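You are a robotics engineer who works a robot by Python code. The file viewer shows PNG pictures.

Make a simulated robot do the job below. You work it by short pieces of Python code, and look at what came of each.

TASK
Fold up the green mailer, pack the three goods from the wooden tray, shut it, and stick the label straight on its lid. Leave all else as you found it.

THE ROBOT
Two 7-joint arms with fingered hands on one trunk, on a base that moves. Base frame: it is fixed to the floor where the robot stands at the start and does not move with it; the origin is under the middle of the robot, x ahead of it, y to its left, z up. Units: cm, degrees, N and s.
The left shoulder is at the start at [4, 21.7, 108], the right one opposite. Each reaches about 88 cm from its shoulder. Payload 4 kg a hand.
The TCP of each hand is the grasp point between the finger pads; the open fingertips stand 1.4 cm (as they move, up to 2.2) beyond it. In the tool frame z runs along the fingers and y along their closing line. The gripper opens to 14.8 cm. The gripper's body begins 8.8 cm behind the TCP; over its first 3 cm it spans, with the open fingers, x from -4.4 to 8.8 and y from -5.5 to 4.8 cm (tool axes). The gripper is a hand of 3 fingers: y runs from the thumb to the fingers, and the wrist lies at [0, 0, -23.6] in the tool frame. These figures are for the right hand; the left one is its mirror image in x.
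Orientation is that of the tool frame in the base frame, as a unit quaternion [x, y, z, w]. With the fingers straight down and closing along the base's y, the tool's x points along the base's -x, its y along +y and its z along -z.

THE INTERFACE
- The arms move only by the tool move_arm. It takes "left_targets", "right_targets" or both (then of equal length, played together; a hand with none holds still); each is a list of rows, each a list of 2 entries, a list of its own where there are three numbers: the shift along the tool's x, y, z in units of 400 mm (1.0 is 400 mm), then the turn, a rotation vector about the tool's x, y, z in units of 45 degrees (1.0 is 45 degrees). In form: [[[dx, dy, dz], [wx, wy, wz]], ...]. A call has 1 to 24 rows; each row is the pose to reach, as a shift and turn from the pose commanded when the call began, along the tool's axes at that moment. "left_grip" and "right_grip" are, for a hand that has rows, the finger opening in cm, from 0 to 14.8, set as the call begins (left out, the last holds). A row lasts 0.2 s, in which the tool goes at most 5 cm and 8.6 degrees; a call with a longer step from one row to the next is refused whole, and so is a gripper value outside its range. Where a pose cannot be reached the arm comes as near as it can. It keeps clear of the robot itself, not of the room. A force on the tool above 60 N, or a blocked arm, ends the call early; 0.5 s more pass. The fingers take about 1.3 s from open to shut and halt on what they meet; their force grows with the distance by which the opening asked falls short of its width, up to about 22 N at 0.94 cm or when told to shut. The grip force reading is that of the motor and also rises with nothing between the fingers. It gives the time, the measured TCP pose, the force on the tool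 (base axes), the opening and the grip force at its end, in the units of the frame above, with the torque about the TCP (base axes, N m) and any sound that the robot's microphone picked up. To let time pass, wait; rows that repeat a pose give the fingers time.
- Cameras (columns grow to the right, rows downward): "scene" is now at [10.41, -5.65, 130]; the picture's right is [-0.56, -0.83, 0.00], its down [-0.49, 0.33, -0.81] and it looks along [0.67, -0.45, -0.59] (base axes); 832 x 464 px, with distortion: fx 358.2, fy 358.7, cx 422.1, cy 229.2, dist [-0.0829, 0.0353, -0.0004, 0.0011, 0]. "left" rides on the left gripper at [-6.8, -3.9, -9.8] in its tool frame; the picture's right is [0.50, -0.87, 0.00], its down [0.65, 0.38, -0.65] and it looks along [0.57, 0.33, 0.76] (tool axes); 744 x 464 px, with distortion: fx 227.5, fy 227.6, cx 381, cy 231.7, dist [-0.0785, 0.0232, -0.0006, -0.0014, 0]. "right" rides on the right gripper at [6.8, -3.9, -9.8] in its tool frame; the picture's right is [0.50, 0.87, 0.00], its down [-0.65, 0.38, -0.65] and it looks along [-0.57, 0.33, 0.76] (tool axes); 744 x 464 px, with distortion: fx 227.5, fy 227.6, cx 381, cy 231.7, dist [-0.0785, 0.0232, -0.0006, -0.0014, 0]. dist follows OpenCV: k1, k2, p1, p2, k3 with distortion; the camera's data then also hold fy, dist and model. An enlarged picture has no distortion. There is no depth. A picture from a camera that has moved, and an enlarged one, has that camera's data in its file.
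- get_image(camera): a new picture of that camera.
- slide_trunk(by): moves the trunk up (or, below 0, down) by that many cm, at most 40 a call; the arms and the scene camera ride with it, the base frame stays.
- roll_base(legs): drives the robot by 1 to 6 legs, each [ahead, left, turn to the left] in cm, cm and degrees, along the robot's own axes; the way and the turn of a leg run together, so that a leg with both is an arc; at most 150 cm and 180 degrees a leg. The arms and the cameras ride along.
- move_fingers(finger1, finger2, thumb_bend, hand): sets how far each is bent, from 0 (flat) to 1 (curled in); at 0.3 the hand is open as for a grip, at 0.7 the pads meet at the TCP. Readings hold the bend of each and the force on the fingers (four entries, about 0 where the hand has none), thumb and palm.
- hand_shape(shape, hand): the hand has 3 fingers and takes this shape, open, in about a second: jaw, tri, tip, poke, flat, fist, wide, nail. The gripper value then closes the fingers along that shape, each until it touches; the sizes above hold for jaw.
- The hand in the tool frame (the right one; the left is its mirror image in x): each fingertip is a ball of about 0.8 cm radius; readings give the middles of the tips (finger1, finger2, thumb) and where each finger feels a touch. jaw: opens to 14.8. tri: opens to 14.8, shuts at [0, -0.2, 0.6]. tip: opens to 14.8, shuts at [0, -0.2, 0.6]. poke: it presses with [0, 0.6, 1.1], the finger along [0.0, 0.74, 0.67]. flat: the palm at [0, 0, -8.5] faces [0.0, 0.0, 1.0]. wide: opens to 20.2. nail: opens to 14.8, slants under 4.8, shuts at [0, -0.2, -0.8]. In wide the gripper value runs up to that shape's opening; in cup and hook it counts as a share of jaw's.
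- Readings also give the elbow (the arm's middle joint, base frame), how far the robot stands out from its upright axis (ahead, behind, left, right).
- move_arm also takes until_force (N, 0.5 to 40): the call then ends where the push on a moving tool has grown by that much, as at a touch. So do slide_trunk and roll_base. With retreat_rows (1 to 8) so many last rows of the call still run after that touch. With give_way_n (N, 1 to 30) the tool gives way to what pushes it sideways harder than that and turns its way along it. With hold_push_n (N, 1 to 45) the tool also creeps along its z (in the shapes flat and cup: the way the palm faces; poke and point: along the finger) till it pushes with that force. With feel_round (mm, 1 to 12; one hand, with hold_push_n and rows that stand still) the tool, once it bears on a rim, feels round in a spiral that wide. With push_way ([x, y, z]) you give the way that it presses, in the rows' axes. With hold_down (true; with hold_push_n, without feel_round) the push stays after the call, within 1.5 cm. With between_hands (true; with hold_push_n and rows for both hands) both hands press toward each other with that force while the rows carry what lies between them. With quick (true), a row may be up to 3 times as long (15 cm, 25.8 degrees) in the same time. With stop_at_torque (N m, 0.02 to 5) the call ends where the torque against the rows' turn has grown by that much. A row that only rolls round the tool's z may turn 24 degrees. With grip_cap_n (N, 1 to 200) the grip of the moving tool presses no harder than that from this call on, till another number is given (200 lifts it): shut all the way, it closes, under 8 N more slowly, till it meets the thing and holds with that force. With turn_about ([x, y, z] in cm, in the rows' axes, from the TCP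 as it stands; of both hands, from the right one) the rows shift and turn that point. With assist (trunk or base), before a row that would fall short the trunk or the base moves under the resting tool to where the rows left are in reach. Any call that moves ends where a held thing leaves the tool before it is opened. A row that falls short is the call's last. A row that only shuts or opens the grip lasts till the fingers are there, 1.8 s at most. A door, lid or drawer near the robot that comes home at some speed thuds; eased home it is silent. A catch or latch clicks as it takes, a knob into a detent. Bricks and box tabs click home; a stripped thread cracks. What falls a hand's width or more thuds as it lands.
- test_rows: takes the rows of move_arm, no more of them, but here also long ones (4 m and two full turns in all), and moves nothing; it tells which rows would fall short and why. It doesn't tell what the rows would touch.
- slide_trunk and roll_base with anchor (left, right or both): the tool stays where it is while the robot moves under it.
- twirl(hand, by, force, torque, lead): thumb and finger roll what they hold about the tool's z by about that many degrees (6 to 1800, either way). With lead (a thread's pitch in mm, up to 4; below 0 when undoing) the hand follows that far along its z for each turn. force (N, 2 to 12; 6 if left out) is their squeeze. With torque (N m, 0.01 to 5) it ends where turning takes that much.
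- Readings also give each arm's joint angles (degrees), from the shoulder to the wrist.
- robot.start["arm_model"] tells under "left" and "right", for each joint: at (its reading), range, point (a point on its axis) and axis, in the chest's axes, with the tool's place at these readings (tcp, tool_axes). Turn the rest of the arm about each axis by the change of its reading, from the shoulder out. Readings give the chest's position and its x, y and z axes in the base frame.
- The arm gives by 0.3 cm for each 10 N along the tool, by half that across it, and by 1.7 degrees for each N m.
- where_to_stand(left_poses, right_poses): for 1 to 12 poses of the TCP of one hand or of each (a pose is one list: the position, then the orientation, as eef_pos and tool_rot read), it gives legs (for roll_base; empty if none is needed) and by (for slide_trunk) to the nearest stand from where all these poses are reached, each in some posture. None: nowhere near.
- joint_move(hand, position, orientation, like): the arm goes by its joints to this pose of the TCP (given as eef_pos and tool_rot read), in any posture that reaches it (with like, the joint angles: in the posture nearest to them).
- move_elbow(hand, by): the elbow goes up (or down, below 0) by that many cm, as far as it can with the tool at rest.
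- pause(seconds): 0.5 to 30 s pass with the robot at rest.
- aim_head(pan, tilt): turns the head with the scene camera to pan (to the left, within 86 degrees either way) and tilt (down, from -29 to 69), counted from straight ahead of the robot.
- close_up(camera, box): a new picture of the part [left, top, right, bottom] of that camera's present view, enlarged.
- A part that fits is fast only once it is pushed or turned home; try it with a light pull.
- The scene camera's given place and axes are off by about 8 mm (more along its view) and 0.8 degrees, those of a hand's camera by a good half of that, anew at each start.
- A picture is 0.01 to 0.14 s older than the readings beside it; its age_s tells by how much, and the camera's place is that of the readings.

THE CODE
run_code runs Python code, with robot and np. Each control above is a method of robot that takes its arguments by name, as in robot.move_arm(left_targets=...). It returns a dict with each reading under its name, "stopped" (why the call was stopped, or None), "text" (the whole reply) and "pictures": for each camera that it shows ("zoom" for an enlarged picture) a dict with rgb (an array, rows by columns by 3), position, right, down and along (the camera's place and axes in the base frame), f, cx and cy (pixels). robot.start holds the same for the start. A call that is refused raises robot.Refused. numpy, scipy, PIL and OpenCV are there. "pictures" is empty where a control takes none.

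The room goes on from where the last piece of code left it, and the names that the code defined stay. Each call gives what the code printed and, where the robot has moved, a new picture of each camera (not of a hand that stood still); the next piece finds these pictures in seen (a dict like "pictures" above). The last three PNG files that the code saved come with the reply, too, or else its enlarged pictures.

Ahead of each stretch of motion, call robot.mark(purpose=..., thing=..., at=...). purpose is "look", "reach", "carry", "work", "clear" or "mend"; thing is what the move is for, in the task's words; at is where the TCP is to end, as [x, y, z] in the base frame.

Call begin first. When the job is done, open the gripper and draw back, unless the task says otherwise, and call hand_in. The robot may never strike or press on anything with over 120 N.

Request:
begin()

```text
The code runs in /workdir/runs/start0.
t: 0.0
left_eef_pos: [44.58, -7.86, 104.18]
left_tool_rot: [-0.001, 1.0, 0.0, 0.0]
left_ft_force: [0.1, 0.7, 0.0]
left_moment: [-0.02, 0.03, -0.05]
left_opening: 14.84
left_gripper_force: 0.1
left_shape: jaw
left_bend: [0.3, 0.3, 0.3]
left_finger forces: [0.0, 0.0, 0.0, 0.0, 0.1, 0.1]
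left_fingertips: [[-7.14, 4.08, 0.66], [7.1, 4.2, 0.55], [-0.01, -8.19, 0.64]]
left_joint angles: [114.9, 0.6, -87.9, 79.5, -106.0, 118.8, -49.3]
left_elbow: [37.19, 19.0, 123.57]
right_eef_pos: [30.98, -42.04, 100.05]
right_tool_rot: [-0.001, 1.0, 0.001, -0.002]
right_ft_force: [-0.9, 0.2, -0.5]
right_moment: [0.01, 0.04, -0.02]
right_opening: 14.8
right_gripper_force: 0.0
right_shape: jaw
right_bend: [0.3, 0.3, 0.3]
right_finger forces: [0.0, 0.0, 0.0, 0.0, 0.0, 0.0]
right_fingertips: [[7.2, 4.02, 0.59], [-7.13, 4.09, 0.6], [0.01, -8.26, 0.58]]
right_joint angles: [5.4, 129.1, -5.0, 122.7, -79.6, 84.8, 88.6]
right_elbow: [4.81, -50.1, 131.16]
trunk travel left (down, up): [-25.0, 25.6]
robot x, y, heading: [-0.02, 0.04, 0.2]
stands out: [54.1, 27.6, 27.6, 58.3]
chest position: [0.41, -0.32, 107.98]
chest axes: [[1.0, 0.0, -0.0035], [0.0, 1.0, 0.0021], [0.0035, -0.0021, 1.0]]
head pan, tilt: [-34.0, 35.9]
at 0 s; pictures: scene, right, left
```

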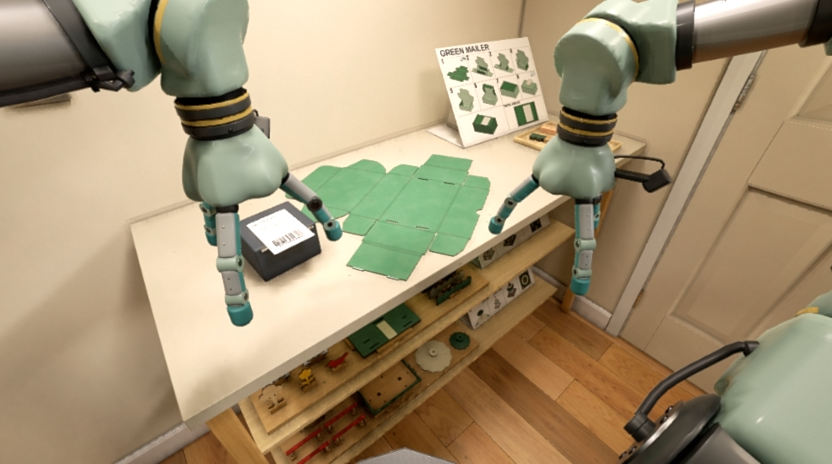

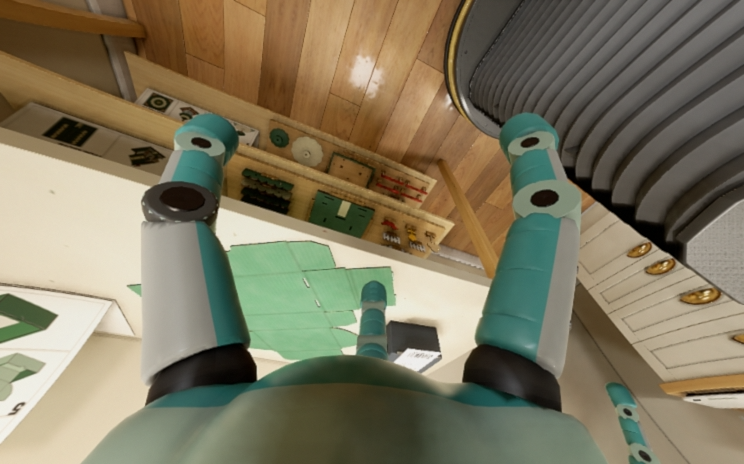

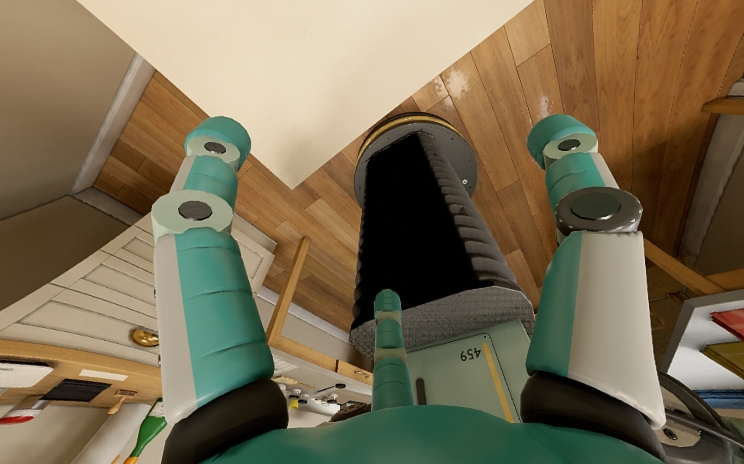

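```python
from PIL import Image
import json
def save(p,name):
    Image.fromarray(p['rgb']).save(name)
print(robot.start.keys())
print(robot.start['arm_model'])
r=robot.close_up(camera='scene',box=[425,30,565,150]); save(r['pictures']['zoom'],'card.png')
print({k:v for k,v in r['pictures']['zoom'].items() if k!='rgb'}, r['pictures']['zoom']['rgb'].shape)
r=robot.close_up(camera='scene',box=[290,135,510,295]); save(r['pictures']['zoom'],'blank.png')
r=robot.close_up(camera='scene',box=[500,105,640,185]); save(r['pictures']['zoom'],'tray.png')
```

```text
dict_keys(['stopped', 'text', 't', 'left_eef_pos', 'left_tool_rot', 'left_ft_force', 'left_moment', 'left_opening', 'left_gripper_force', 'left_shape', 'left_bend', 'left_finger forces', 'left_fingertips', 'left_joint angles', 'left_elbow', 'right_eef_pos', 'right_tool_rot', 'right_ft_force', 'right_moment', 'right_opening', 'right_gripper_force', 'right_shape', 'right_bend', 'right_finger forces', 'right_fingertips', 'right_joint angles', 'right_elbow', 'trunk travel left (down, up)', 'robot x, y, heading', 'stands out', 'chest position', 'chest axes', 'head pan, tilt', 'pictures', 'arm_model'])
{'left': {'at': [114.95, 0.58, -87.88, 79.52, -106.05, 118.8, -49.26], 'range': [[-66.0, 170.0], [-23.0, 147.0], [-147.0, 147.0], [2.0, 144.0], [-164.0, 164.0], [-164.0, 164.0], [-172.0, 172.0]], 'point': [[3.62, 14.87, 0.06], [3.62, 21.88, 0.05], [13.54, 22.0, 4.7], [36.66, 19.28, 15.69], [40.75, 11.14, 17.96], [43.74, -7.38, 20.16], [43.77, -7.4, 14.66]], 'axis': [[0.0, -1.0, 0.0021], [-0.4249, 0.0019, 0.9052], [-0.9052, -0.011, -0.4249], [0.425, -0.0388, -0.9044], [-0.1582, 0.9805, -0.1165], [0.5609, 0.66, 0.4999], [-0.005, 0.0047, 1.0]], 'slides': [False, False, False, False, False, False, False], 'tcp': [43.86, -7.49, -3.41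], 'tool_axes': [[-1.0, -0.0027, -0.005], [-0.0027, 1.0, -0.0047], [0.005, -0.0047, -1.0]]}, 'right': {'at': [5.41, 129.13, -4.96, 122.69, -79.64, 84.78, 88.62], 'range': [[-66.0, 170.0], [-23.0, 147.0], [-147.0, 147.0], [2.0, 144.0], [-164.0, 164.0], [-164.0, 164.0], [-172.0, 172.0]], 'point': [[3.62, -14.41, 0.13], [3.62, -21.43, 0.14], [2.95, -29.91, 7.04], [4.37, -49.87, 23.23], [13.6, -48.61, 22.08], [30.09, -41.58, 16.14], [30.12, -41.59, 10.64]], 'axis': [[0.0, -1.0, 0.0021], [-0.9952, -0.0002, -0.0977], [-0.0617, -0.7744, 0.6297], [0.0106, 0.6304, 0.7762], [0.8732, 0.3724, -0.3143], [0.0234, 0.8646, -0.5019], [0.0056, -0.0022, -1.0]], 'slides': [False, False, False, False, False, False, False], 'tcp': [30.22, -41.63, -7.42], 'tool_axes': [[-1.0, -0.0003, -0.0056], [-0.0003, 1.0, -0.0022], [0.0056, -0.0022, -1.0]]}}
{'position': array([ 10.41,  -5.65, 130.  ]), 'right': array([-5.589e-01, -8.292e-01,  2.000e-04]), 'down': array([-0.4894,  0.3297, -0.8073]), 'along': array([ 0.6694, -0.4513, -0.5901]), 'f': 1311.4, 'cx': 141.0, 'cy': 751.3, 'age_s': 0.022} (461, 832, 3)
at 0 s; pictures: card.png, blank.png, tray.png
```

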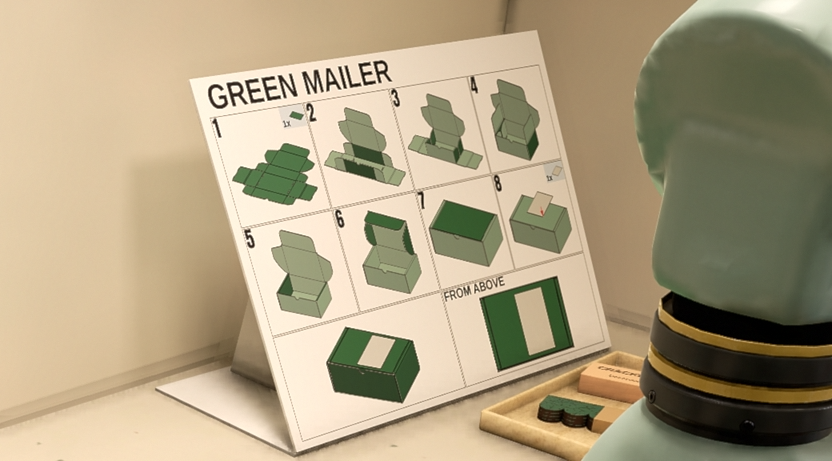

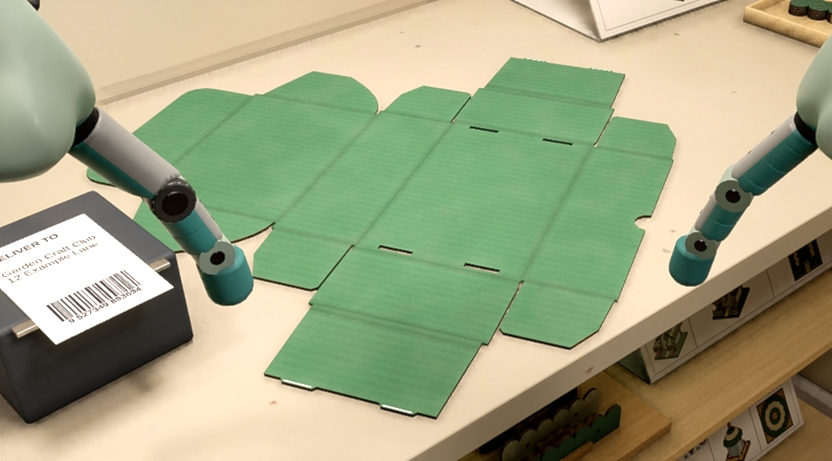

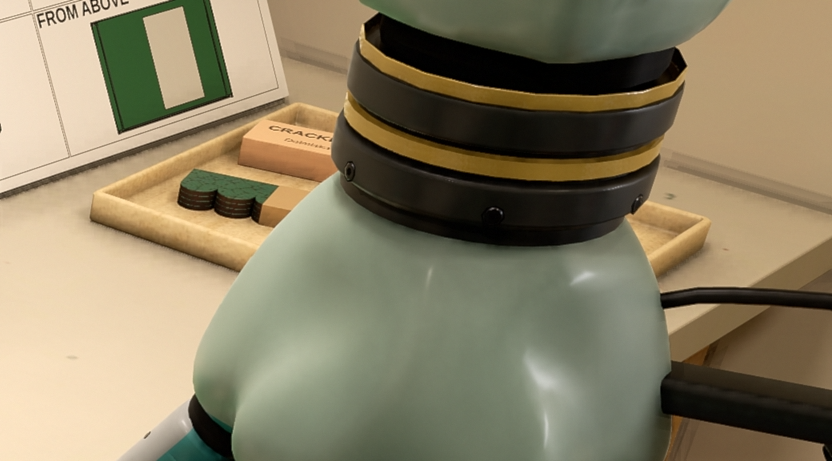

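```python
r=robot.close_up(camera='scene',box=[440,45,540,90]); save(r['pictures']['zoom'],'card1.png')
r=robot.close_up(camera='scene',box=[445,72,545,140]); save(r['pictures']['zoom'],'card2.png')
r=robot.close_up(camera='scene',box=[220,190,340,290]); save(r['pictures']['zoom'],'label.png')
```

```text
at 0 s; pictures: card1.png, card2.png, label.png
```

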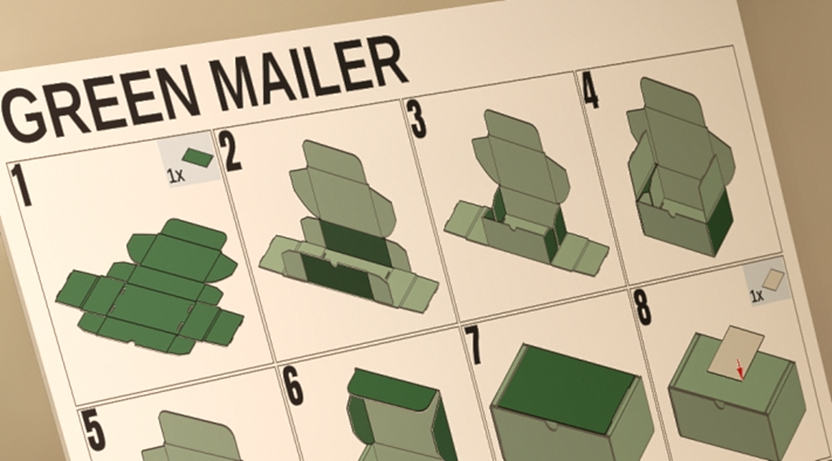

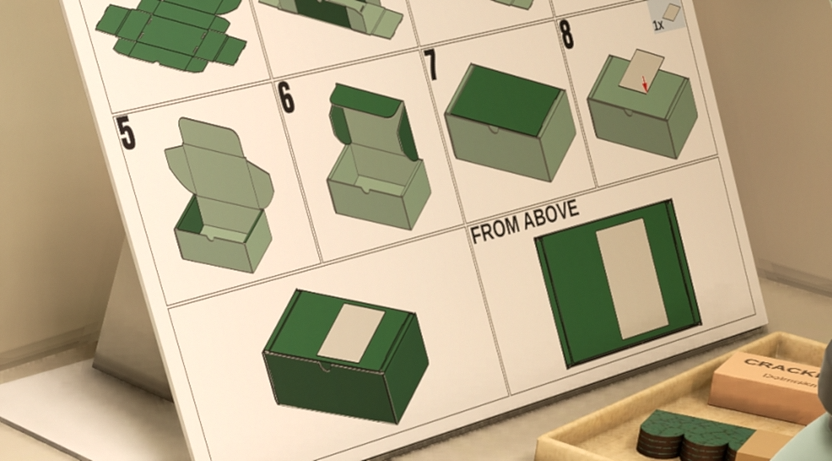

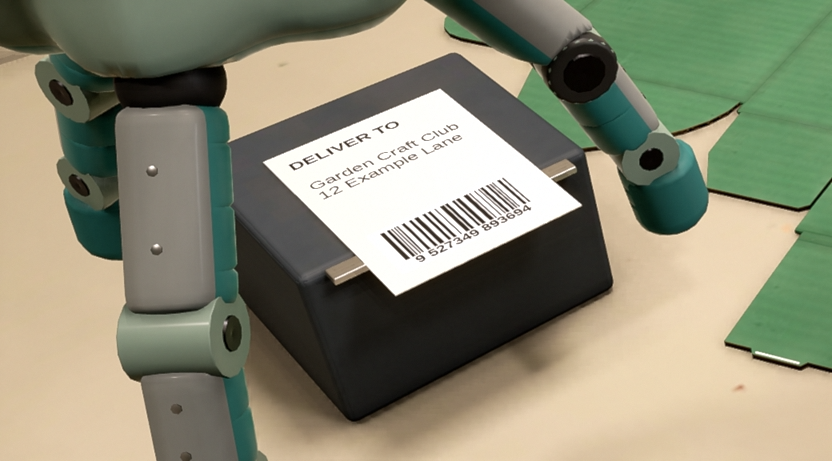

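```python
import cv2
from scipy.spatial.transform import Rotation as Rot
np.set_printoptions(precision=2,suppress=True,linewidth=160)
P0=robot.start['pictures']
for k,p in P0.items(): print(k,{a:b for a,b in p.items() if a!='rgb'})
def ray(p,u,v):
    if 'dist' in p and p['dist'] is not None and np.any(p['dist']):
        K=np.array([[p['f'],0,p['cx']],[0,p.get('fy',p['f']),p['cy']],[0,0,1.]])
        x,y=cv2.undistortPointsIter(np.array([[[u,v]]],float),K,np.array(p['dist'],float),None,None,(3,100,1e-9))[0,0]
    else:
        x=(u-p['cx'])/p['f']; y=(v-p['cy'])/p.get('fy',p['f'])
    d=np.array(p['along'])+x*np.array(p['right'])+y*np.array(p['down'])
    return np.array(p['position'],float),d/np.linalg.norm(d)
def onz(p,u,v,z):
    o,d=ray(p,u,v); return o+d*(z-o[2])/d[2]
def proj(p,X):
    X=np.atleast_2d(np.array(X,float))-np.array(p['position'])
    c=np.stack([X@np.array(p['right']),X@np.array(p['down']),X@np.array(p['along'])],1)
    K=np.array([[p['f'],0,p['cx']],[0,p.get('fy',p['f']),p['cy']],[0,0,1.]])
    dist=np.array(p['dist'],float) if p.get('dist') is not None else np.zeros(5)
    return cv2.projectPoints(c,np.zeros(3),np.zeros(3),K,dist)[0][:,0]
def tri(*obs):
    A=np.zeros((3,3));b=np.zeros(3);R=[]
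    for p,u,v in obs:
        o,d=ray(p,u,v);M=np.eye(3)-np.outer(d,d);A+=M;b+=M@o;R.append((o,M))
    X=np.linalg.solve(A,b)
    return X,[round(float(np.linalg.norm(M@(X-o))),2) for o,M in R]
def zoom(cam,box,name=None):
    p=robot.close_up(camera=cam,box=[int(b) for b in box])['pictures']['zoom']
    if name: save(p,name)
    return p
zr=zoom('right',[220,225,420,365],'zr.png')
zs=zoom('scene',[330,145,510,290],'zs.png')
```

```text
scene {'position': array([ 10.41,  -5.65, 130.  ]), 'right': array([-0.56, -0.83,  0.  ]), 'down': array([-0.49,  0.33, -0.81]), 'along': array([ 0.67, -0.45, -0.59]), 'f': 358.2, 'cx': 422.1, 'cy': 229.2, 'fy': 358.7, 'dist': array([-0.08,  0.04, -0.  ,  0.  ,  0.  ]), 'model': 'radial', 'age_s': 0.022}
right {'position': array([ 24.26, -45.88, 109.89]), 'right': array([-0.5 ,  0.87,  0.  ]), 'down': array([0.66, 0.38, 0.65]), 'along': array([ 0.57,  0.33, -0.76]), 'f': 227.5, 'cx': 381.0, 'cy': 231.7, 'fy': 227.6, 'dist': array([-0.08,  0.02, -0.  , -0.  ,  0.  ]), 'model': 'radial', 'age_s': 0.045}
left {'position': array([ 51.44, -11.93, 113.87]), 'right': array([-0.5 , -0.87,  0.  ]), 'down': array([-0.66,  0.38,  0.65]), 'along': array([-0.57,  0.33, -0.76]), 'f': 227.5, 'cx': 381.0, 'cy': 231.7, 'fy': 227.6, 'dist': array([-0.08,  0.02, -0.  , -0.  ,  0.  ]), 'model': 'radial', 'age_s': 0.047}
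at 0 s; pictures: zr.png, zs.png
```

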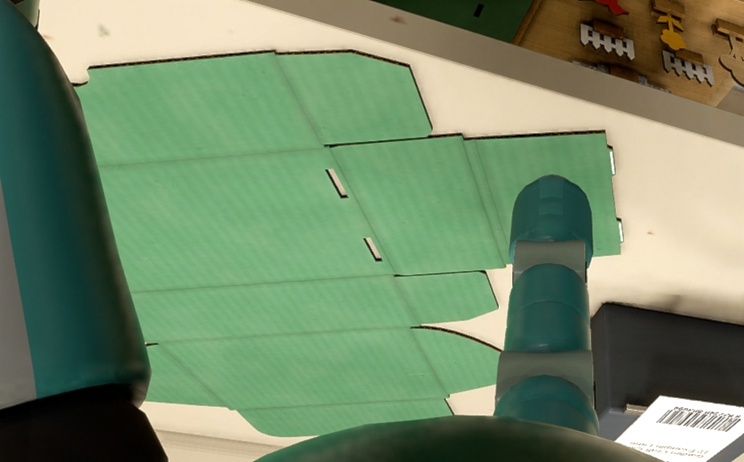

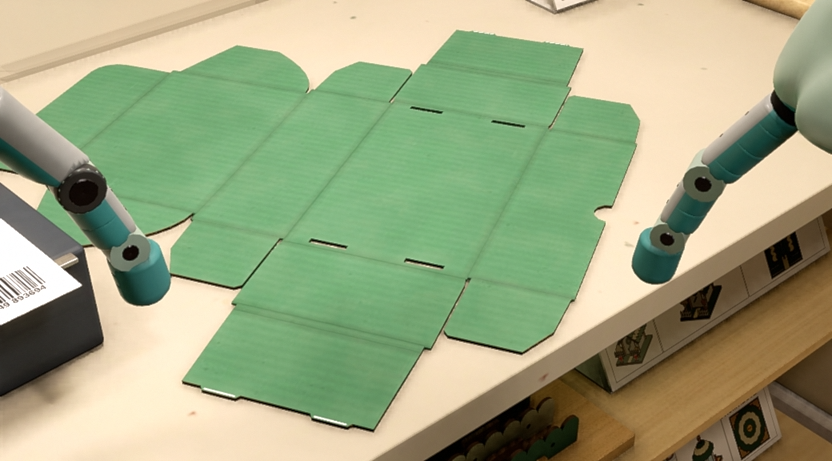

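```python
pairs={'flapfront':((373,429),(605,131)),'flapback':((183,381),(620,254)),'slotF':((424,263),(336,183)),'slotB':((328,243),(373,249)),
'ear1':((522,351),(410,65)),'cornerF':((468,279),(328,146)),'cornerB':((280,239),(395,275)),'spot':((192,412),(651,233)),'notch':((597,212),(83,82))}
for k,(a,b) in pairs.items(): print(k,*tri((zs,*a),(zr,*b)))
```

```text
flapfront [ 50.06 -29.18  84.42] [0.52, 0.52]
flapback [ 59.9  -21.89  84.52] [0.4, 0.4]
slotF [ 62.03 -40.62  84.33] [0.41, 0.41]
slotB [ 67.66 -36.29  84.42] [0.4, 0.4]
ear1 [ 50.72 -40.41  84.38] [0.54, 0.54]
cornerF [ 58.89 -42.08  84.32] [0.39, 0.39]
cornerB [ 70.16 -33.82  84.33] [0.37, 0.37]
spot [ 57.21 -21.25  84.32] [0.5, 0.5]
notch [ 60.31 -54.7   84.24] [0.42, 0.42]
at 0 s; pictures: none, as the robot has not moved
```

```python
def ortho(p,z,org,ex,ey,xr,yr,s=10,grid=5,name=None):
    # picture: right = ex, up = ey
    org=np.array(org,float);ex=np.array(ex,float);ey=np.array(ey,float)
    xs=np.arange(xr[0],xr[1],1/s);ys=np.arange(yr[1],yr[0],-1/s)
    XX,YY=np.meshgrid(xs,ys)
    P=org[None,None,:2]+XX[...,None]*ex[:2]+YY[...,None]*ey[:2]
    P=np.concatenate([P,np.full(XX.shape+(1,),z)],2)
    uv=proj(p,P.reshape(-1,3)).reshape(XX.shape+(2,)).astype(np.float32)
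    im=cv2.remap(p['rgb'],uv[...,0],uv[...,1],cv2.INTER_CUBIC)
    im=np.ascontiguousarray(im)
    if grid:
        ov=im.copy()
        for g in np.arange(np.ceil(xr[0]/grid)*grid,xr[1],grid):
            u=int(round((g-xr[0])*s));cv2.line(ov,(u,0),(u,im.shape[0]),(0,0,255),1);cv2.putText(im,'%g'%g,(u+2,12),0,0.4,(255,0,0),1);cv2.putText(ov,'%g'%g,(u+2,12),0,0.4,(255,0,0),1)
        for g in np.arange(np.ceil(yr[0]/grid)*grid,yr[1],grid):
            v=int(round((yr[1]-g)*s));cv2.line(ov,(0,v),(im.shape[1],v),(0,0,255),1);cv2.putText(im,'%g'%g,(2,v-2),0,0.4,(255,0,0),1);cv2.putText(ov,'%g'%g,(2,v-2),0,0.4,(255,0,0),1)
        im=cv2.addWeighted(im,0.75,ov,0.25,0)
    if name: Image.fromarray(im).save(name)
    return im
Z=84.4
c=[onz(zs,*q,Z) for q in [(468,279),(280,239),(390,101),(549,126)]]
print(np.array(c))
e=[onz(P0['scene'],*q,84.2) for q in [(183,419),(400,295),(640,146),(131,222),(300,166)]]
print(np.array(e))
ctr=np.mean(c,0); ex=(c[3]-c[0]+c[2]-c[1]);ex/=np.linalg.norm(ex);ey=np.array([-ex[1],ex[0],0])
print(ctr,ex,ey,np.degrees(np.arctan2(ey[1],ey[0])))
_=ortho(P0['scene'],Z,ctr,ex,ey,(-65,75),(-35,50),s=8,grid=10,name='o1.png')
zb=zoom('scene',[285,135,505,295])
_=ortho(zb,Z,ctr,ex,ey,(-32,32),(-20,40),s=16,grid=5,name='o2.png')
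```

```text
[[ 59.37 -42.32  84.4 ]
 [ 70.66 -34.04  84.4 ]
 [ 83.8  -51.71  84.4 ]
 [ 72.77 -60.24  84.4 ]]
[[  45.23    8.13   84.2 ]
 [  48.47  -26.68   84.2 ]
 [  60.72 -126.52   84.2 ]
 [ 102.62   14.07   84.2 ]
 [ 107.89  -28.62   84.2 ]]
[ 71.65 -47.08  84.4 ] [ 0.6 -0.8  0. ] [0.8 0.6 0. ] 36.715742704440586
at 0 s; pictures: o1.png, o2.png
```

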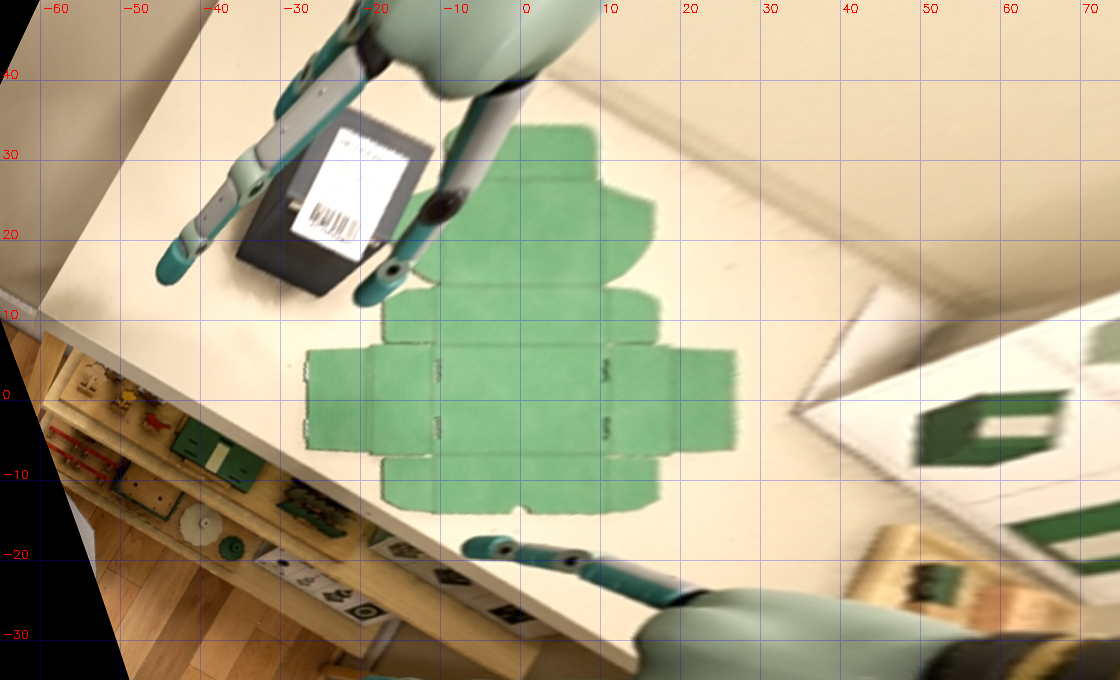

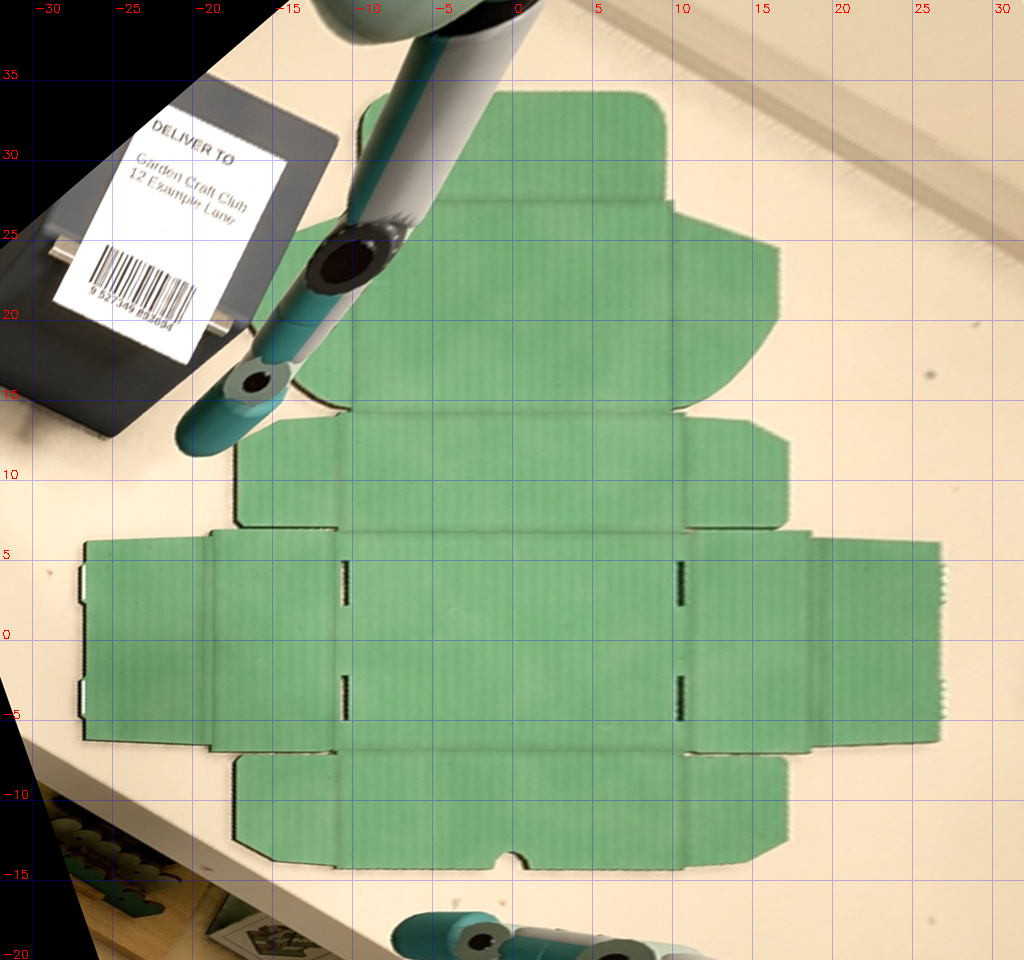

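```python
a=zoom('scene',[285,185,365,245],'f1.png')
b=zoom('left',[340,275,440,345],'f2.png')
c_=zoom('scene',[340,245,440,290],'f3.png')
print(robot.start['text'][:200])
print([m for m in dir(robot) if not m.startswith('_')])
```

```text
t: 0.0
left_eef_pos: [44.58, -7.86, 104.18]
left_tool_rot: [-0.001, 1.0, 0.0, 0.0]
left_ft_force: [0.1, 0.7, 0.0]
left_moment: [-0.02, 0.03, -0.05]
left_opening: 14.84
left_gripper_force: 0.1
left_sha
['Refused', 'start']
at 0 s; pictures: f1.png, f2.png, f3.png
```

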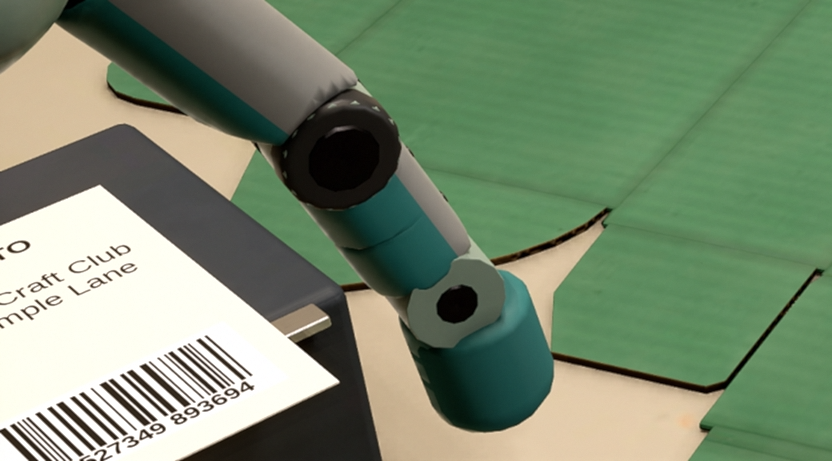

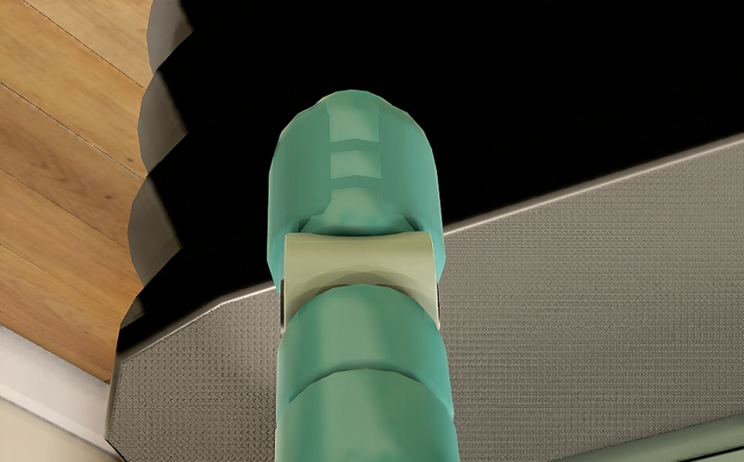

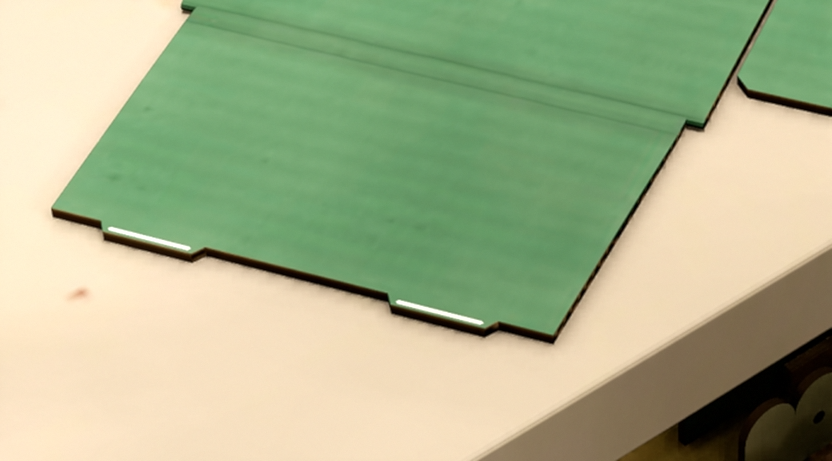

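```python
e1=zoom('scene',[160,290,440,464],'e1.png')
e2=zoom('scene',[400,170,640,340],'e2.png')
e3=zoom('right',[230,110,510,300],'e3.png')
```

```text
at 0 s; pictures: e1.png, e2.png, e3.png
```

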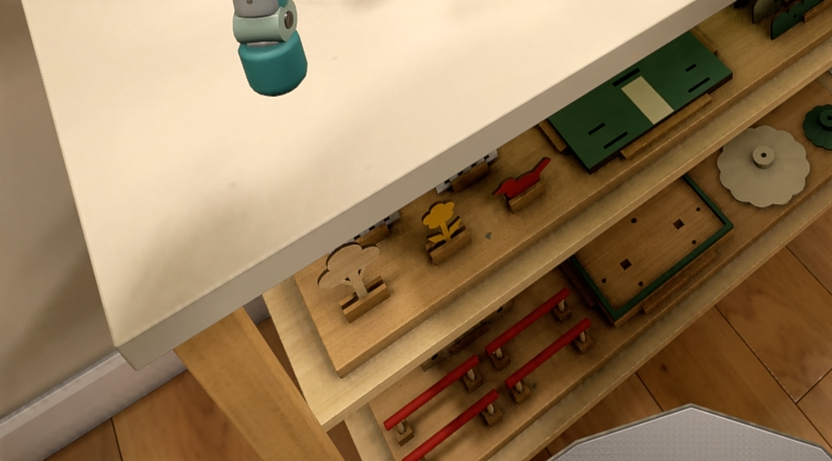

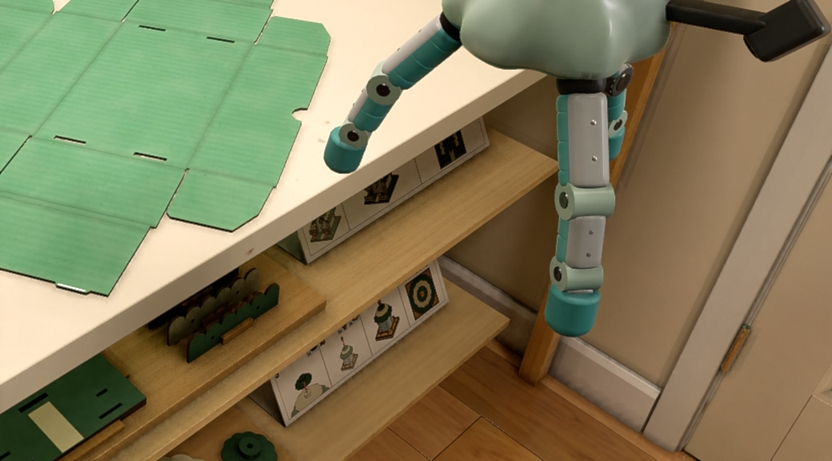

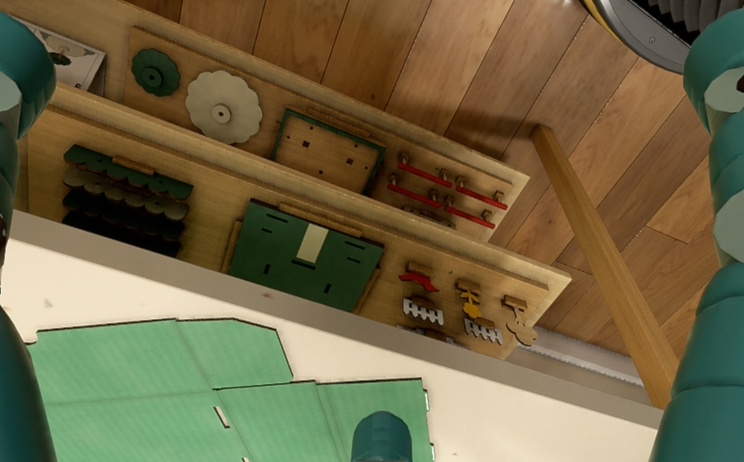

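```python
E=[onz(e1,116,346,84.2),onz(e1,400,177,84.2),onz(e1,690,2,84.2),onz(e2,2,387,84.2),onz(e2,300,209,84.2),onz(e2,520,72,84.2)]
E=np.array(E);print(E)
k=np.polyfit(E[:,1],E[:,0],1);print(k,np.degrees(np.arctan(-k[0])))
S,_r=tri((e1,323,424),(e3,571,274));print('shelf corner',S,_r,'inset',S[0]-np.polyval(k,S[1]))
S,_r=tri((e1,763,156),(e3,221,114));print('wheel',S,_r,'inset',S[0]-np.polyval(k,S[1]))
S2=onz(e3,529,177,S[2]-3);print(S2,S2[0]-np.polyval(k,S2[1]))
L=onz(e3,542,125,0);print('leg',L,L[0]-np.polyval(k,L[1]))
th=np.arctan(-k[0]); tv=np.array([np.cos(th),np.sin(th),0]); tu=np.array([np.sin(th),-np.cos(th),0])
e0=np.array([k[1],0,0])
def uv(X): X=np.array(X)-e0; return np.array([X@tu,X@tv])
print('blank centre',uv(ctr))
lb=zoom('scene',[220,190,340,290])
for n,q in dict(botFR=(612,288),botFL=(355,420)).items(): print(n,uv(onz(lb,*q,84.2)))
for n,q in dict(trayL=(515,141),trayR=(619,148),card=(464,148),cardR=(549,121)).items(): print(n,uv(onz(P0['scene'],*q,84.6)))
```

```text
[[ 44.92   8.09  84.2 ]
 [ 46.48  -6.46  84.2 ]
 [ 48.95 -27.77  84.2 ]
 [ 47.7  -19.8   84.2 ]
 [ 50.59 -46.7   84.2 ]
 [ 54.47 -77.51  84.2 ]]
[-0.11 45.71] 6.317857081663095
shelf corner [57.63  5.88 42.25] [0.89, 0.89] inset 12.563784142587544
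wheel [ 75.42 -54.91  11.96] [0.45, 0.45] inset 23.627056662365995
[57.21  5.18  8.96] 12.06928093302571
leg [49.06  4.23 -0.  ] 3.8151865233447992
blank centre [49.65 20.6 ]
botFR [21.68 18.94]
botFL [ 9.94 18.12]
trayL [96.85 29.31]
trayR [118.97   4.41]
card [79.76 36.01]
cardR [122.74  33.31]
at 0 s; pictures: 017_zoom.png
```

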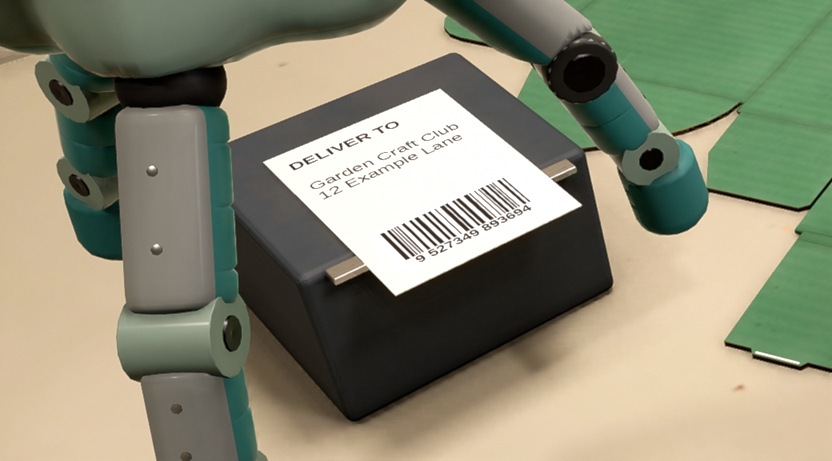

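```python
tgt=e0+56*tu-29.5*tv
dth=np.degrees(th)-0.2
h=np.radians(0.2+dth/2)
d=tgt[:2]-np.array([-0.02,0.04])
leg=[float(d[0]*np.cos(h)+d[1]*np.sin(h)),float(-d[0]*np.sin(h)+d[1]*np.cos(h)),float(dth)]
print(tgt,leg)
robot.mark(purpose='reach',thing='green mailer',at=[float(v) for v in (tgt+44.6*tv+7.9*tu+[0,0,104.2])])
r=robot.roll_base(legs=[leg]);print(r['stopped'])
r=robot.aim_head(pan=0,tilt=48);print(r['text'])
```

```text
[ 22.55 -58.91   0.  ] [19.187293703535925, -60.13421014978924, 6.117857081663095]
None
t: 5.2
left_eef_pos: [67.91, -62.64, 104.15]
left_tool_rot: [-0.053, 0.999, 0.0, -0.001]
left_ft_force: [0.1, -0.2, -0.6]
left_moment: [-0.01, 0.0, -0.01]
left_opening: 14.84
left_gripper_force: 0.0
left_shape: jaw
left_bend: [0.3, 0.3, 0.3]
left_finger forces: [0.1, 0.1, 0.1, 0.0, 0.0, 0.0]
left_fingertips: [[-7.14, 4.08, 0.66], [7.1, 4.2, 0.55], [-0.01, -8.19, 0.64]]
left_joint angles: [115.0, 0.6, -87.9, 79.5, -106.0, 118.9, -49.4]
left_elbow: [57.72, -36.33, 123.73]
right_eef_pos: [57.95, -98.05, 100.03]
right_tool_rot: [-0.052, 0.999, 0.002, 0.0]
right_ft_force: [0.7, 0.0, 0.2]
right_moment: [0.03, 0.0, 0.01]
right_opening: 14.8
right_gripper_force: 0.1
right_shape: jaw
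right_bend: [0.3, 0.3, 0.3]
right_finger forces: [0.0, 0.0, 0.0, 0.0, 0.0, 0.0]
right_fingertips: [[7.2, 4.02, 0.59], [-7.13, 4.09, 0.6], [0.01, -8.26, 0.58]]
right_joint angles: [5.4, 129.1, -5.0, 122.6, -79.6, 84.9, 88.5]
right_elbow: [32.98, -108.57, 131.08]
trunk travel left (down, up): [-25.0, 25.6]
robot x, y, heading: [22.67, -59.36, 6.0]
stands out: [54.1, 27.6, 27.6, 58.3]
chest position: [23.22, -59.61, 107.86]
chest axes: [[0.9947, 0.1029, -0.0035], [-0.1029, 0.9947, 0.0021], [0.0037, -0.0017, 1.0]]
head pan, tilt: [0.0, 47.9]
at 5 s; pictures: scene, right, left
```

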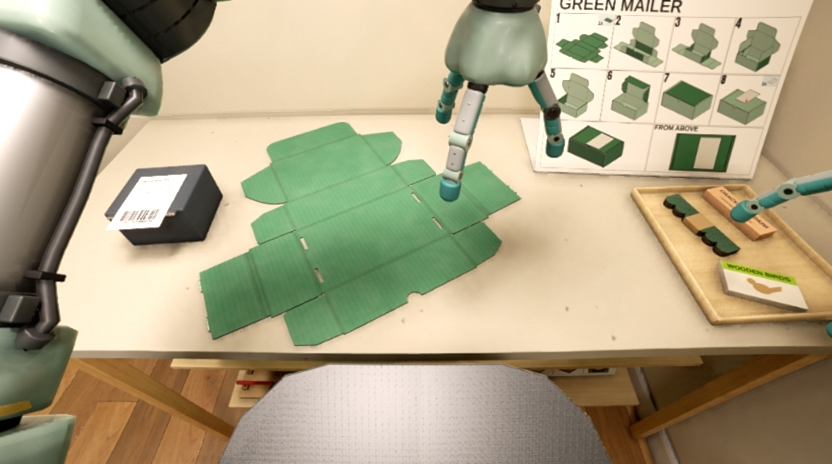

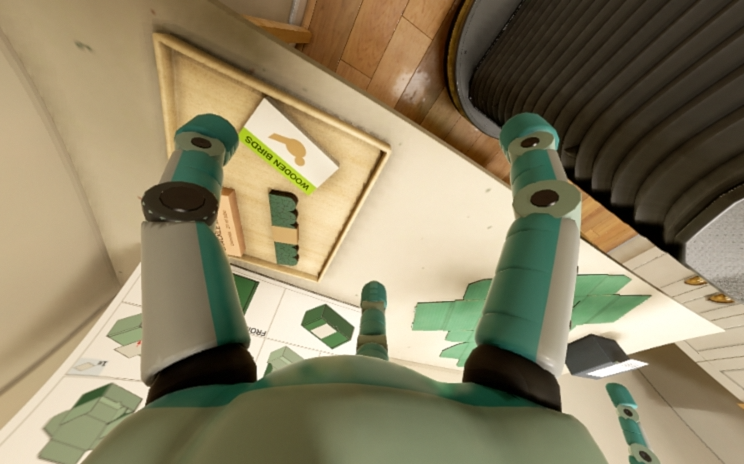

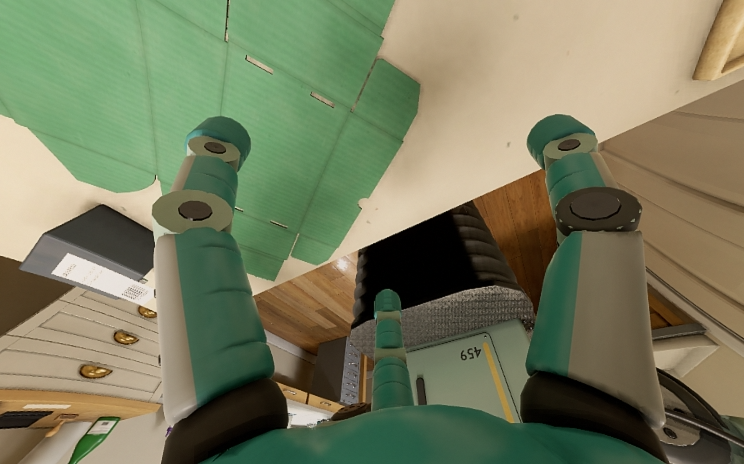

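```python
S1=dict(seen)
print({k:v for k,v in S1['scene'].items() if k!='rgb'})
g1=zoom('scene',[620,170,832,335],'g1.png')
g2=zoom('scene',[545,0,800,180],'g2.png')
g3=zoom('scene',[190,110,530,355],'g3.png')
```

```text
{'position': array([ 33.81, -58.52, 128.1 ]), 'right': array([ 0.1 , -0.99, -0.  ]), 'down': array([-0.74, -0.07, -0.67]), 'along': array([ 0.66,  0.07, -0.74]), 'f': 358.2, 'cx': 422.1, 'cy': 229.2, 'fy': 358.7, 'dist': array([-0.08,  0.04, -0.  ,  0.  ,  0.  ]), 'model': 'radial', 'age_s': 0.017}
at 5 s; pictures: g1.png, g2.png, g3.png
```

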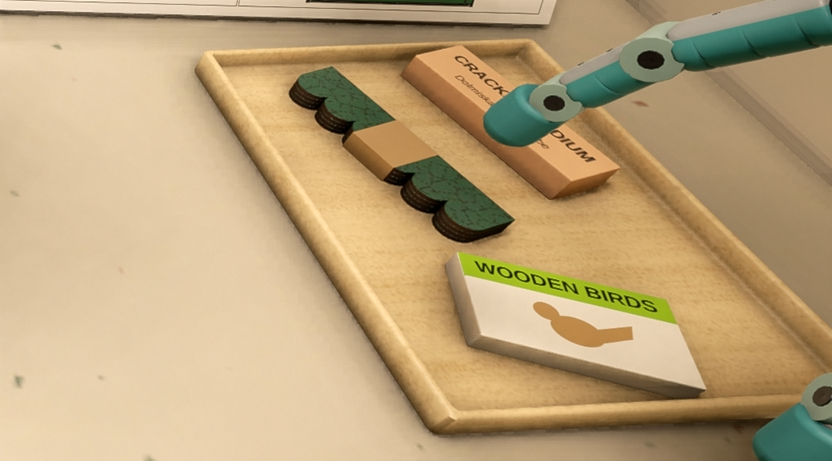

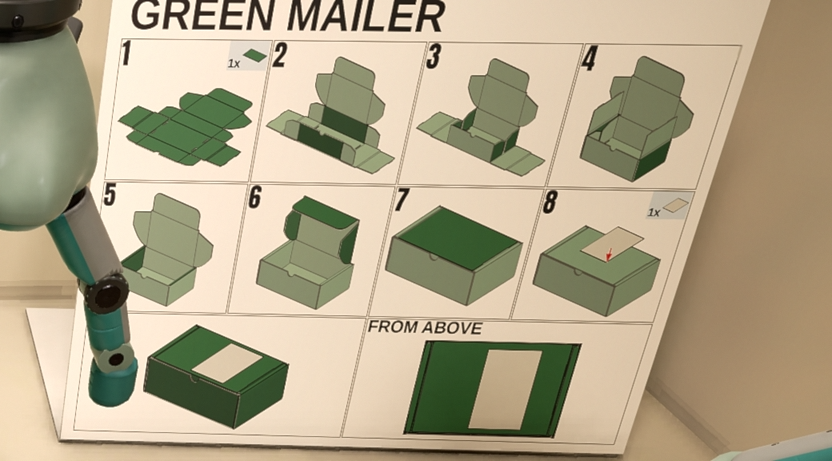

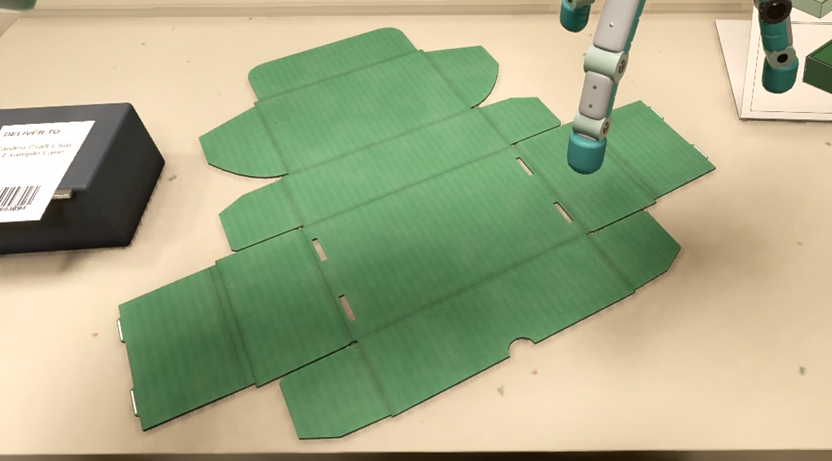

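```python
lib=r'''
import numpy as np, cv2
from PIL import Image
from scipy.spatial.transform import Rotation as Rot, Slerp
from scipy.optimize import least_squares
HD=np.radians(6.0)
RW=np.array([[np.sin(HD),np.cos(HD),0],[-np.cos(HD),np.sin(HD),0],[0,0,1.]])  # columns: U,V,Z in base
OW=np.array([22.67,-59.36,0.])
def toW(p): return RW.T@(np.array(p,float)-OW)
def toB(p): return RW@np.array(p,float)+OW
def nrm(v): v=np.array(v,float); return v/np.linalg.norm(v)
def picW(p):
    q=dict(p); q['position']=toW(p['position'])
    for k in ('right','down','along'): q[k]=RW.T@np.array(p[k],float)
    return q
ST={}
CMD={}
def meas(h,r=None):
    r=r or ST['r']
    return toW(r[h+'_eef_pos']), RW.T@Rot.from_quat(r[h+'_tool_rot']).as_matrix()
def tips(h,r=None):
    r=r or ST['r']; p,R=meas(h,r); return np.array(r[h+'_fingertips'])@R.T+p
def force(h,r=None):
    r=r or ST['r']; return RW.T@np.array(r[h+'_ft_force'])
def sync(*hs):
    for h in hs or ('left','right'): CMD[h]=meas(h)
def ori(z,y):
    z=nrm(z); y=np.array(y,float); y=nrm(y-z*(y@z)); return np.stack([np.cross(y,z),y,z],1)
def Rx(a): return Rot.from_euler('x',a,degrees=True).as_matrix()
def Ry(a): return Rot.from_euler('y',a,degrees=True).as_matrix()
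def Rz(a): return Rot.from_euler('z',a,degrees=True).as_matrix()
def ang(A,B): return np.degrees(np.linalg.norm(Rot.from_matrix(A.T@B).as_rotvec()))
def rowsof(h,poses):
    p0,R0=CMD[h]
    return [[[float(v) for v in R0.T@(p-p0)/40],[float(v) for v in np.degrees(Rot.from_matrix(R0.T@R).as_rotvec())/45]] for p,R in poses]
def status(r=None,hs=('left','right')):
    r=r or ST['r']
    print('t',r['t'],'stopped:',r['stopped'])
    for h in hs:
        p,R=meas(h,r)
        e='' if h not in CMD else ' err %.2f/%.1f'%(np.linalg.norm(p-CMD[h][0]),ang(R,CMD[h][1]))
        print(h,'p',p,'z',R[:,2],'y',R[:,1],e,'F',force(h,r),'open',r[h+'_opening'],'bend',r[h+'_bend'],'ff',r[h+'_finger forces'])
        print('    tips',np.round(tips(h,r),2).tolist(),'q',r[h+'_joint angles'],'elbow',toW(r[h+'_elbow']))
    known=('t:','left_','right_','trunk travel','robot x','stands out','chest ','head pan')
    for l in r['text'].split('\n'):
        if l.strip() and not l.startswith(known): print('  >>',l)
    for k in r:
        if k not in ST['keys']: print('  ++',k,r[k])
def resample(start,wps,step=3.0,astep=7.0,n=None,ease=True,smooth=0):
    P=[start]+list(wps)
    d=[max(np.linalg.norm(b[0]-a[0])/step,ang(a[1],b[1])/astep,1e-6) for a,b in zip(P[:-1],P[1:])]
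    s=np.concatenate([[0],np.cumsum(d)])
    if n is None: n=max(1,int(np.ceil(s[-1]*(1.12 if ease else 1)-1e-6)))
    u=np.arange(1,n+1)/n
    if ease and n>=4:
        w=np.ones(n); w[0]=0.55; w[-1]=0.45
        if n>=8: w[1]=0.9; w[-2]=0.8
        u=np.cumsum(w)/w.sum()
    u=np.clip(u*s[-1],0,s[-1])
    sl=Slerp(s,Rot.from_matrix([R for p,R in P]))
    pts=np.array([p for p,R in P])
    out=np.stack([np.interp(u,s,pts[:,i]) for i in range(3)],1)
    for _ in range(smooth):
        o=np.vstack([start[0],out]); o[1:-1]=0.25*o[:-2]+0.5*o[1:-1]+0.25*o[2:]; out=o[1:]
    return [(out[i],sl(u[i]).as_matrix()) for i in range(n)]
def play(left=None,right=None,lg=None,rg=None,**kw):
    n=max(len(x) for x in (left,right) if x is not None)
    seq={}
    for h,x in (('left',left),('right',right)):
        if x is not None: seq[h]=list(x)+[x[-1]]*(n-len(x))
    nch=int(np.ceil(n/24)); sz=int(np.ceil(n/nch))
    for i in range(0,n,sz):
        a=dict(kw)
        for h in seq: a[h+'_targets']=rowsof(h,seq[h][i:i+sz])
        if i==0:
            if lg is not None: a['left_grip']=float(lg)
            if rg is not None: a['right_grip']=float(rg)
        r=robot.move_arm(**a); ST['r']=r
        bad=r['stopped'] is not None or any(k in kw for k in ('hold_push_n','give_way_n'))
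        for h in seq:
            CMD[h]=seq[h][min(i+sz,n)-1]
            p,R=meas(h)
            if bad: CMD[h]=(p,R)
        if r['stopped'] is not None: break
    return r
def go(left=None,right=None,step=3.0,astep=7.0,smooth=0,ease=True,**kw):
    W={h:(x if isinstance(x,list) else [x]) for h,x in (('left',left),('right',right)) if x is not None}
    n=max(len(resample(CMD[h],W[h],step,astep,ease=ease)) for h in W)
    return play(**{h:resample(CMD[h],W[h],step,astep,n=n,smooth=smooth,ease=ease) for h in W},**kw)
def test(left=None,right=None):
    a={h+'_targets':rowsof(h,x if isinstance(x,list) else [x]) for h,x in (('left',left),('right',right)) if x is not None}
    return robot.test_rows(**a)['text']
def mark(purpose,thing,p): robot.mark(purpose=purpose,thing=thing,at=[round(float(v),1) for v in toB(p)])
def do(name,**kw):
    r=getattr(robot,name)(**kw); ST['r']=r; return r
# arm model
def fk(h,q,r=None):
    r=r or ST['r']; m=robot.start['arm_model'][h]
    R=np.eye(3);t=np.zeros(3);pts=[]
    for i in range(7):
        a=np.array(m['axis'][i]);c=np.array(m['point'][i])
        pts.append(R@c+t)
        Ri=Rot.from_rotvec(nrm(a)*np.radians(q[i]-m['at'][i])).as_matrix()
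        t=R@(c-Ri@c)+t;R=R@Ri
    C=RW.T@np.array(r['chest axes']).T; o=toW(r['chest position'])
    return C@(R@np.array(m['tcp'])+t)+o, C@R@np.array(m['tool_axes']).T, np.array(pts)@C.T+o
def ik(h,p,R,q0,w=0.003):
    m=robot.start['arm_model'][h]; lo,hi=np.array(m['range']).T; q0=np.clip(np.array(q0,float),lo+1.1,hi-1.1)
    def f(q):
        a,B,_=fk(h,q); return np.concatenate([a-p,20*Rot.from_matrix(R.T@B).as_rotvec(),w*(q-q0)])
    s=least_squares(f,q0,bounds=(lo+1,hi-1),max_nfev=40); return s.x,np.linalg.norm(s.fun[:6])
def follow(h,poses,q0=None):
    q=np.array(ST['r'][h+'_joint angles'] if q0 is None else q0,float);worst=0
    for p,R in poses:
        q,e=ik(h,p,R,q);worst=max(worst,e)
    return q,worst
'''
open('lib.py','w').write(lib); exec(lib)
ST['r']=r; ST['keys']=set(r.keys()); sync(); status()
for h in ('left','right'): print(fk(h,r[h+'_joint angles'])[0], fk(h,r[h+'_joint angles'])[2])
sW=picW(g3); lW=picW(S1['left'])
print(proj(sW,tips('left')), proj(picW(g1),tips('right')),proj(picW(g2),tips('left')))
zl=picW(zoom('left',[200,0,460,160],'zl.png'))
print(proj(lW,tips('left')),proj(picW(S1['right']),tips('right')))
```

```text
t 5.2 stopped: None
left p [  7.99  44.65 104.15] z [-0. -0. -1.] y [-1. -0.  0.]  err 0.00/0.0 F [ 0.21  0.08 -0.6 ] open 14.84 bend [0.3, 0.3, 0.3] ff [0.1, 0.1, 0.1, 0.0, 0.0, 0.0]
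    tips [[3.9, 51.78, 103.48], [3.8, 37.54, 103.61], [16.18, 44.67, 103.51]] q [115.0, 0.6, -87.9, 79.5, -106.0, 118.9, -49.4] elbow [-19.24  37.27 123.73]
right p [ 42.17  31.04 100.03] z [-0.  0. -1.] y [-1.  0.  0.]  err 0.00/0.0 F [0.07 0.7  0.2 ] open 14.8 bend [0.3, 0.3, 0.3] ff [0.0, 0.0, 0.0, 0.0, 0.0, 0.0]
    tips [[38.14, 23.85, 99.45], [38.08, 38.18, 99.45], [50.42, 31.03, 99.42]] q [5.4, 129.1, -5.0, 122.6, -79.6, 84.9, 88.5] elbow [ 50.02   5.11 131.08]
[  7.82  44.33 104.31] [[-14.56   4.17 107.94]
 [-21.57   4.18 107.94]
 [-21.67  14.11 112.57]
 [-18.89  37.26 123.49]
 [-10.75  41.34 125.73]
 [  7.78  44.32 127.89]
 [  7.79  44.33 122.39]]
[ 41.99  30.63 100.24] [[ 14.72   4.12 107.95]
 [ 21.74   4.11 107.94]
 [ 30.24   3.45 114.82]
 [ 50.25   4.9  130.95]
 [ 49.01  14.13 129.78]
 [ 42.02  30.62 123.8 ]
 [ 42.01  30.62 118.3 ]]
[[586.01  26.38]
 [598.29 163.87]
 [788.2   86.8 ]] [[ 842.49  472.49]
 [ 544.11  137.91]
 [1012.65  281.15]] [[-146.82  316.9 ]
 [-130.39  500.92]
 [ 123.79  397.77]]
[[231.98 147.96]
 [380.1  298.31]
 [528.75 148.87]] [[530.71 145.14]
 [380.94 297.39]
 [229.72 147.2 ]]
at 5 s; pictures: zl.png
```

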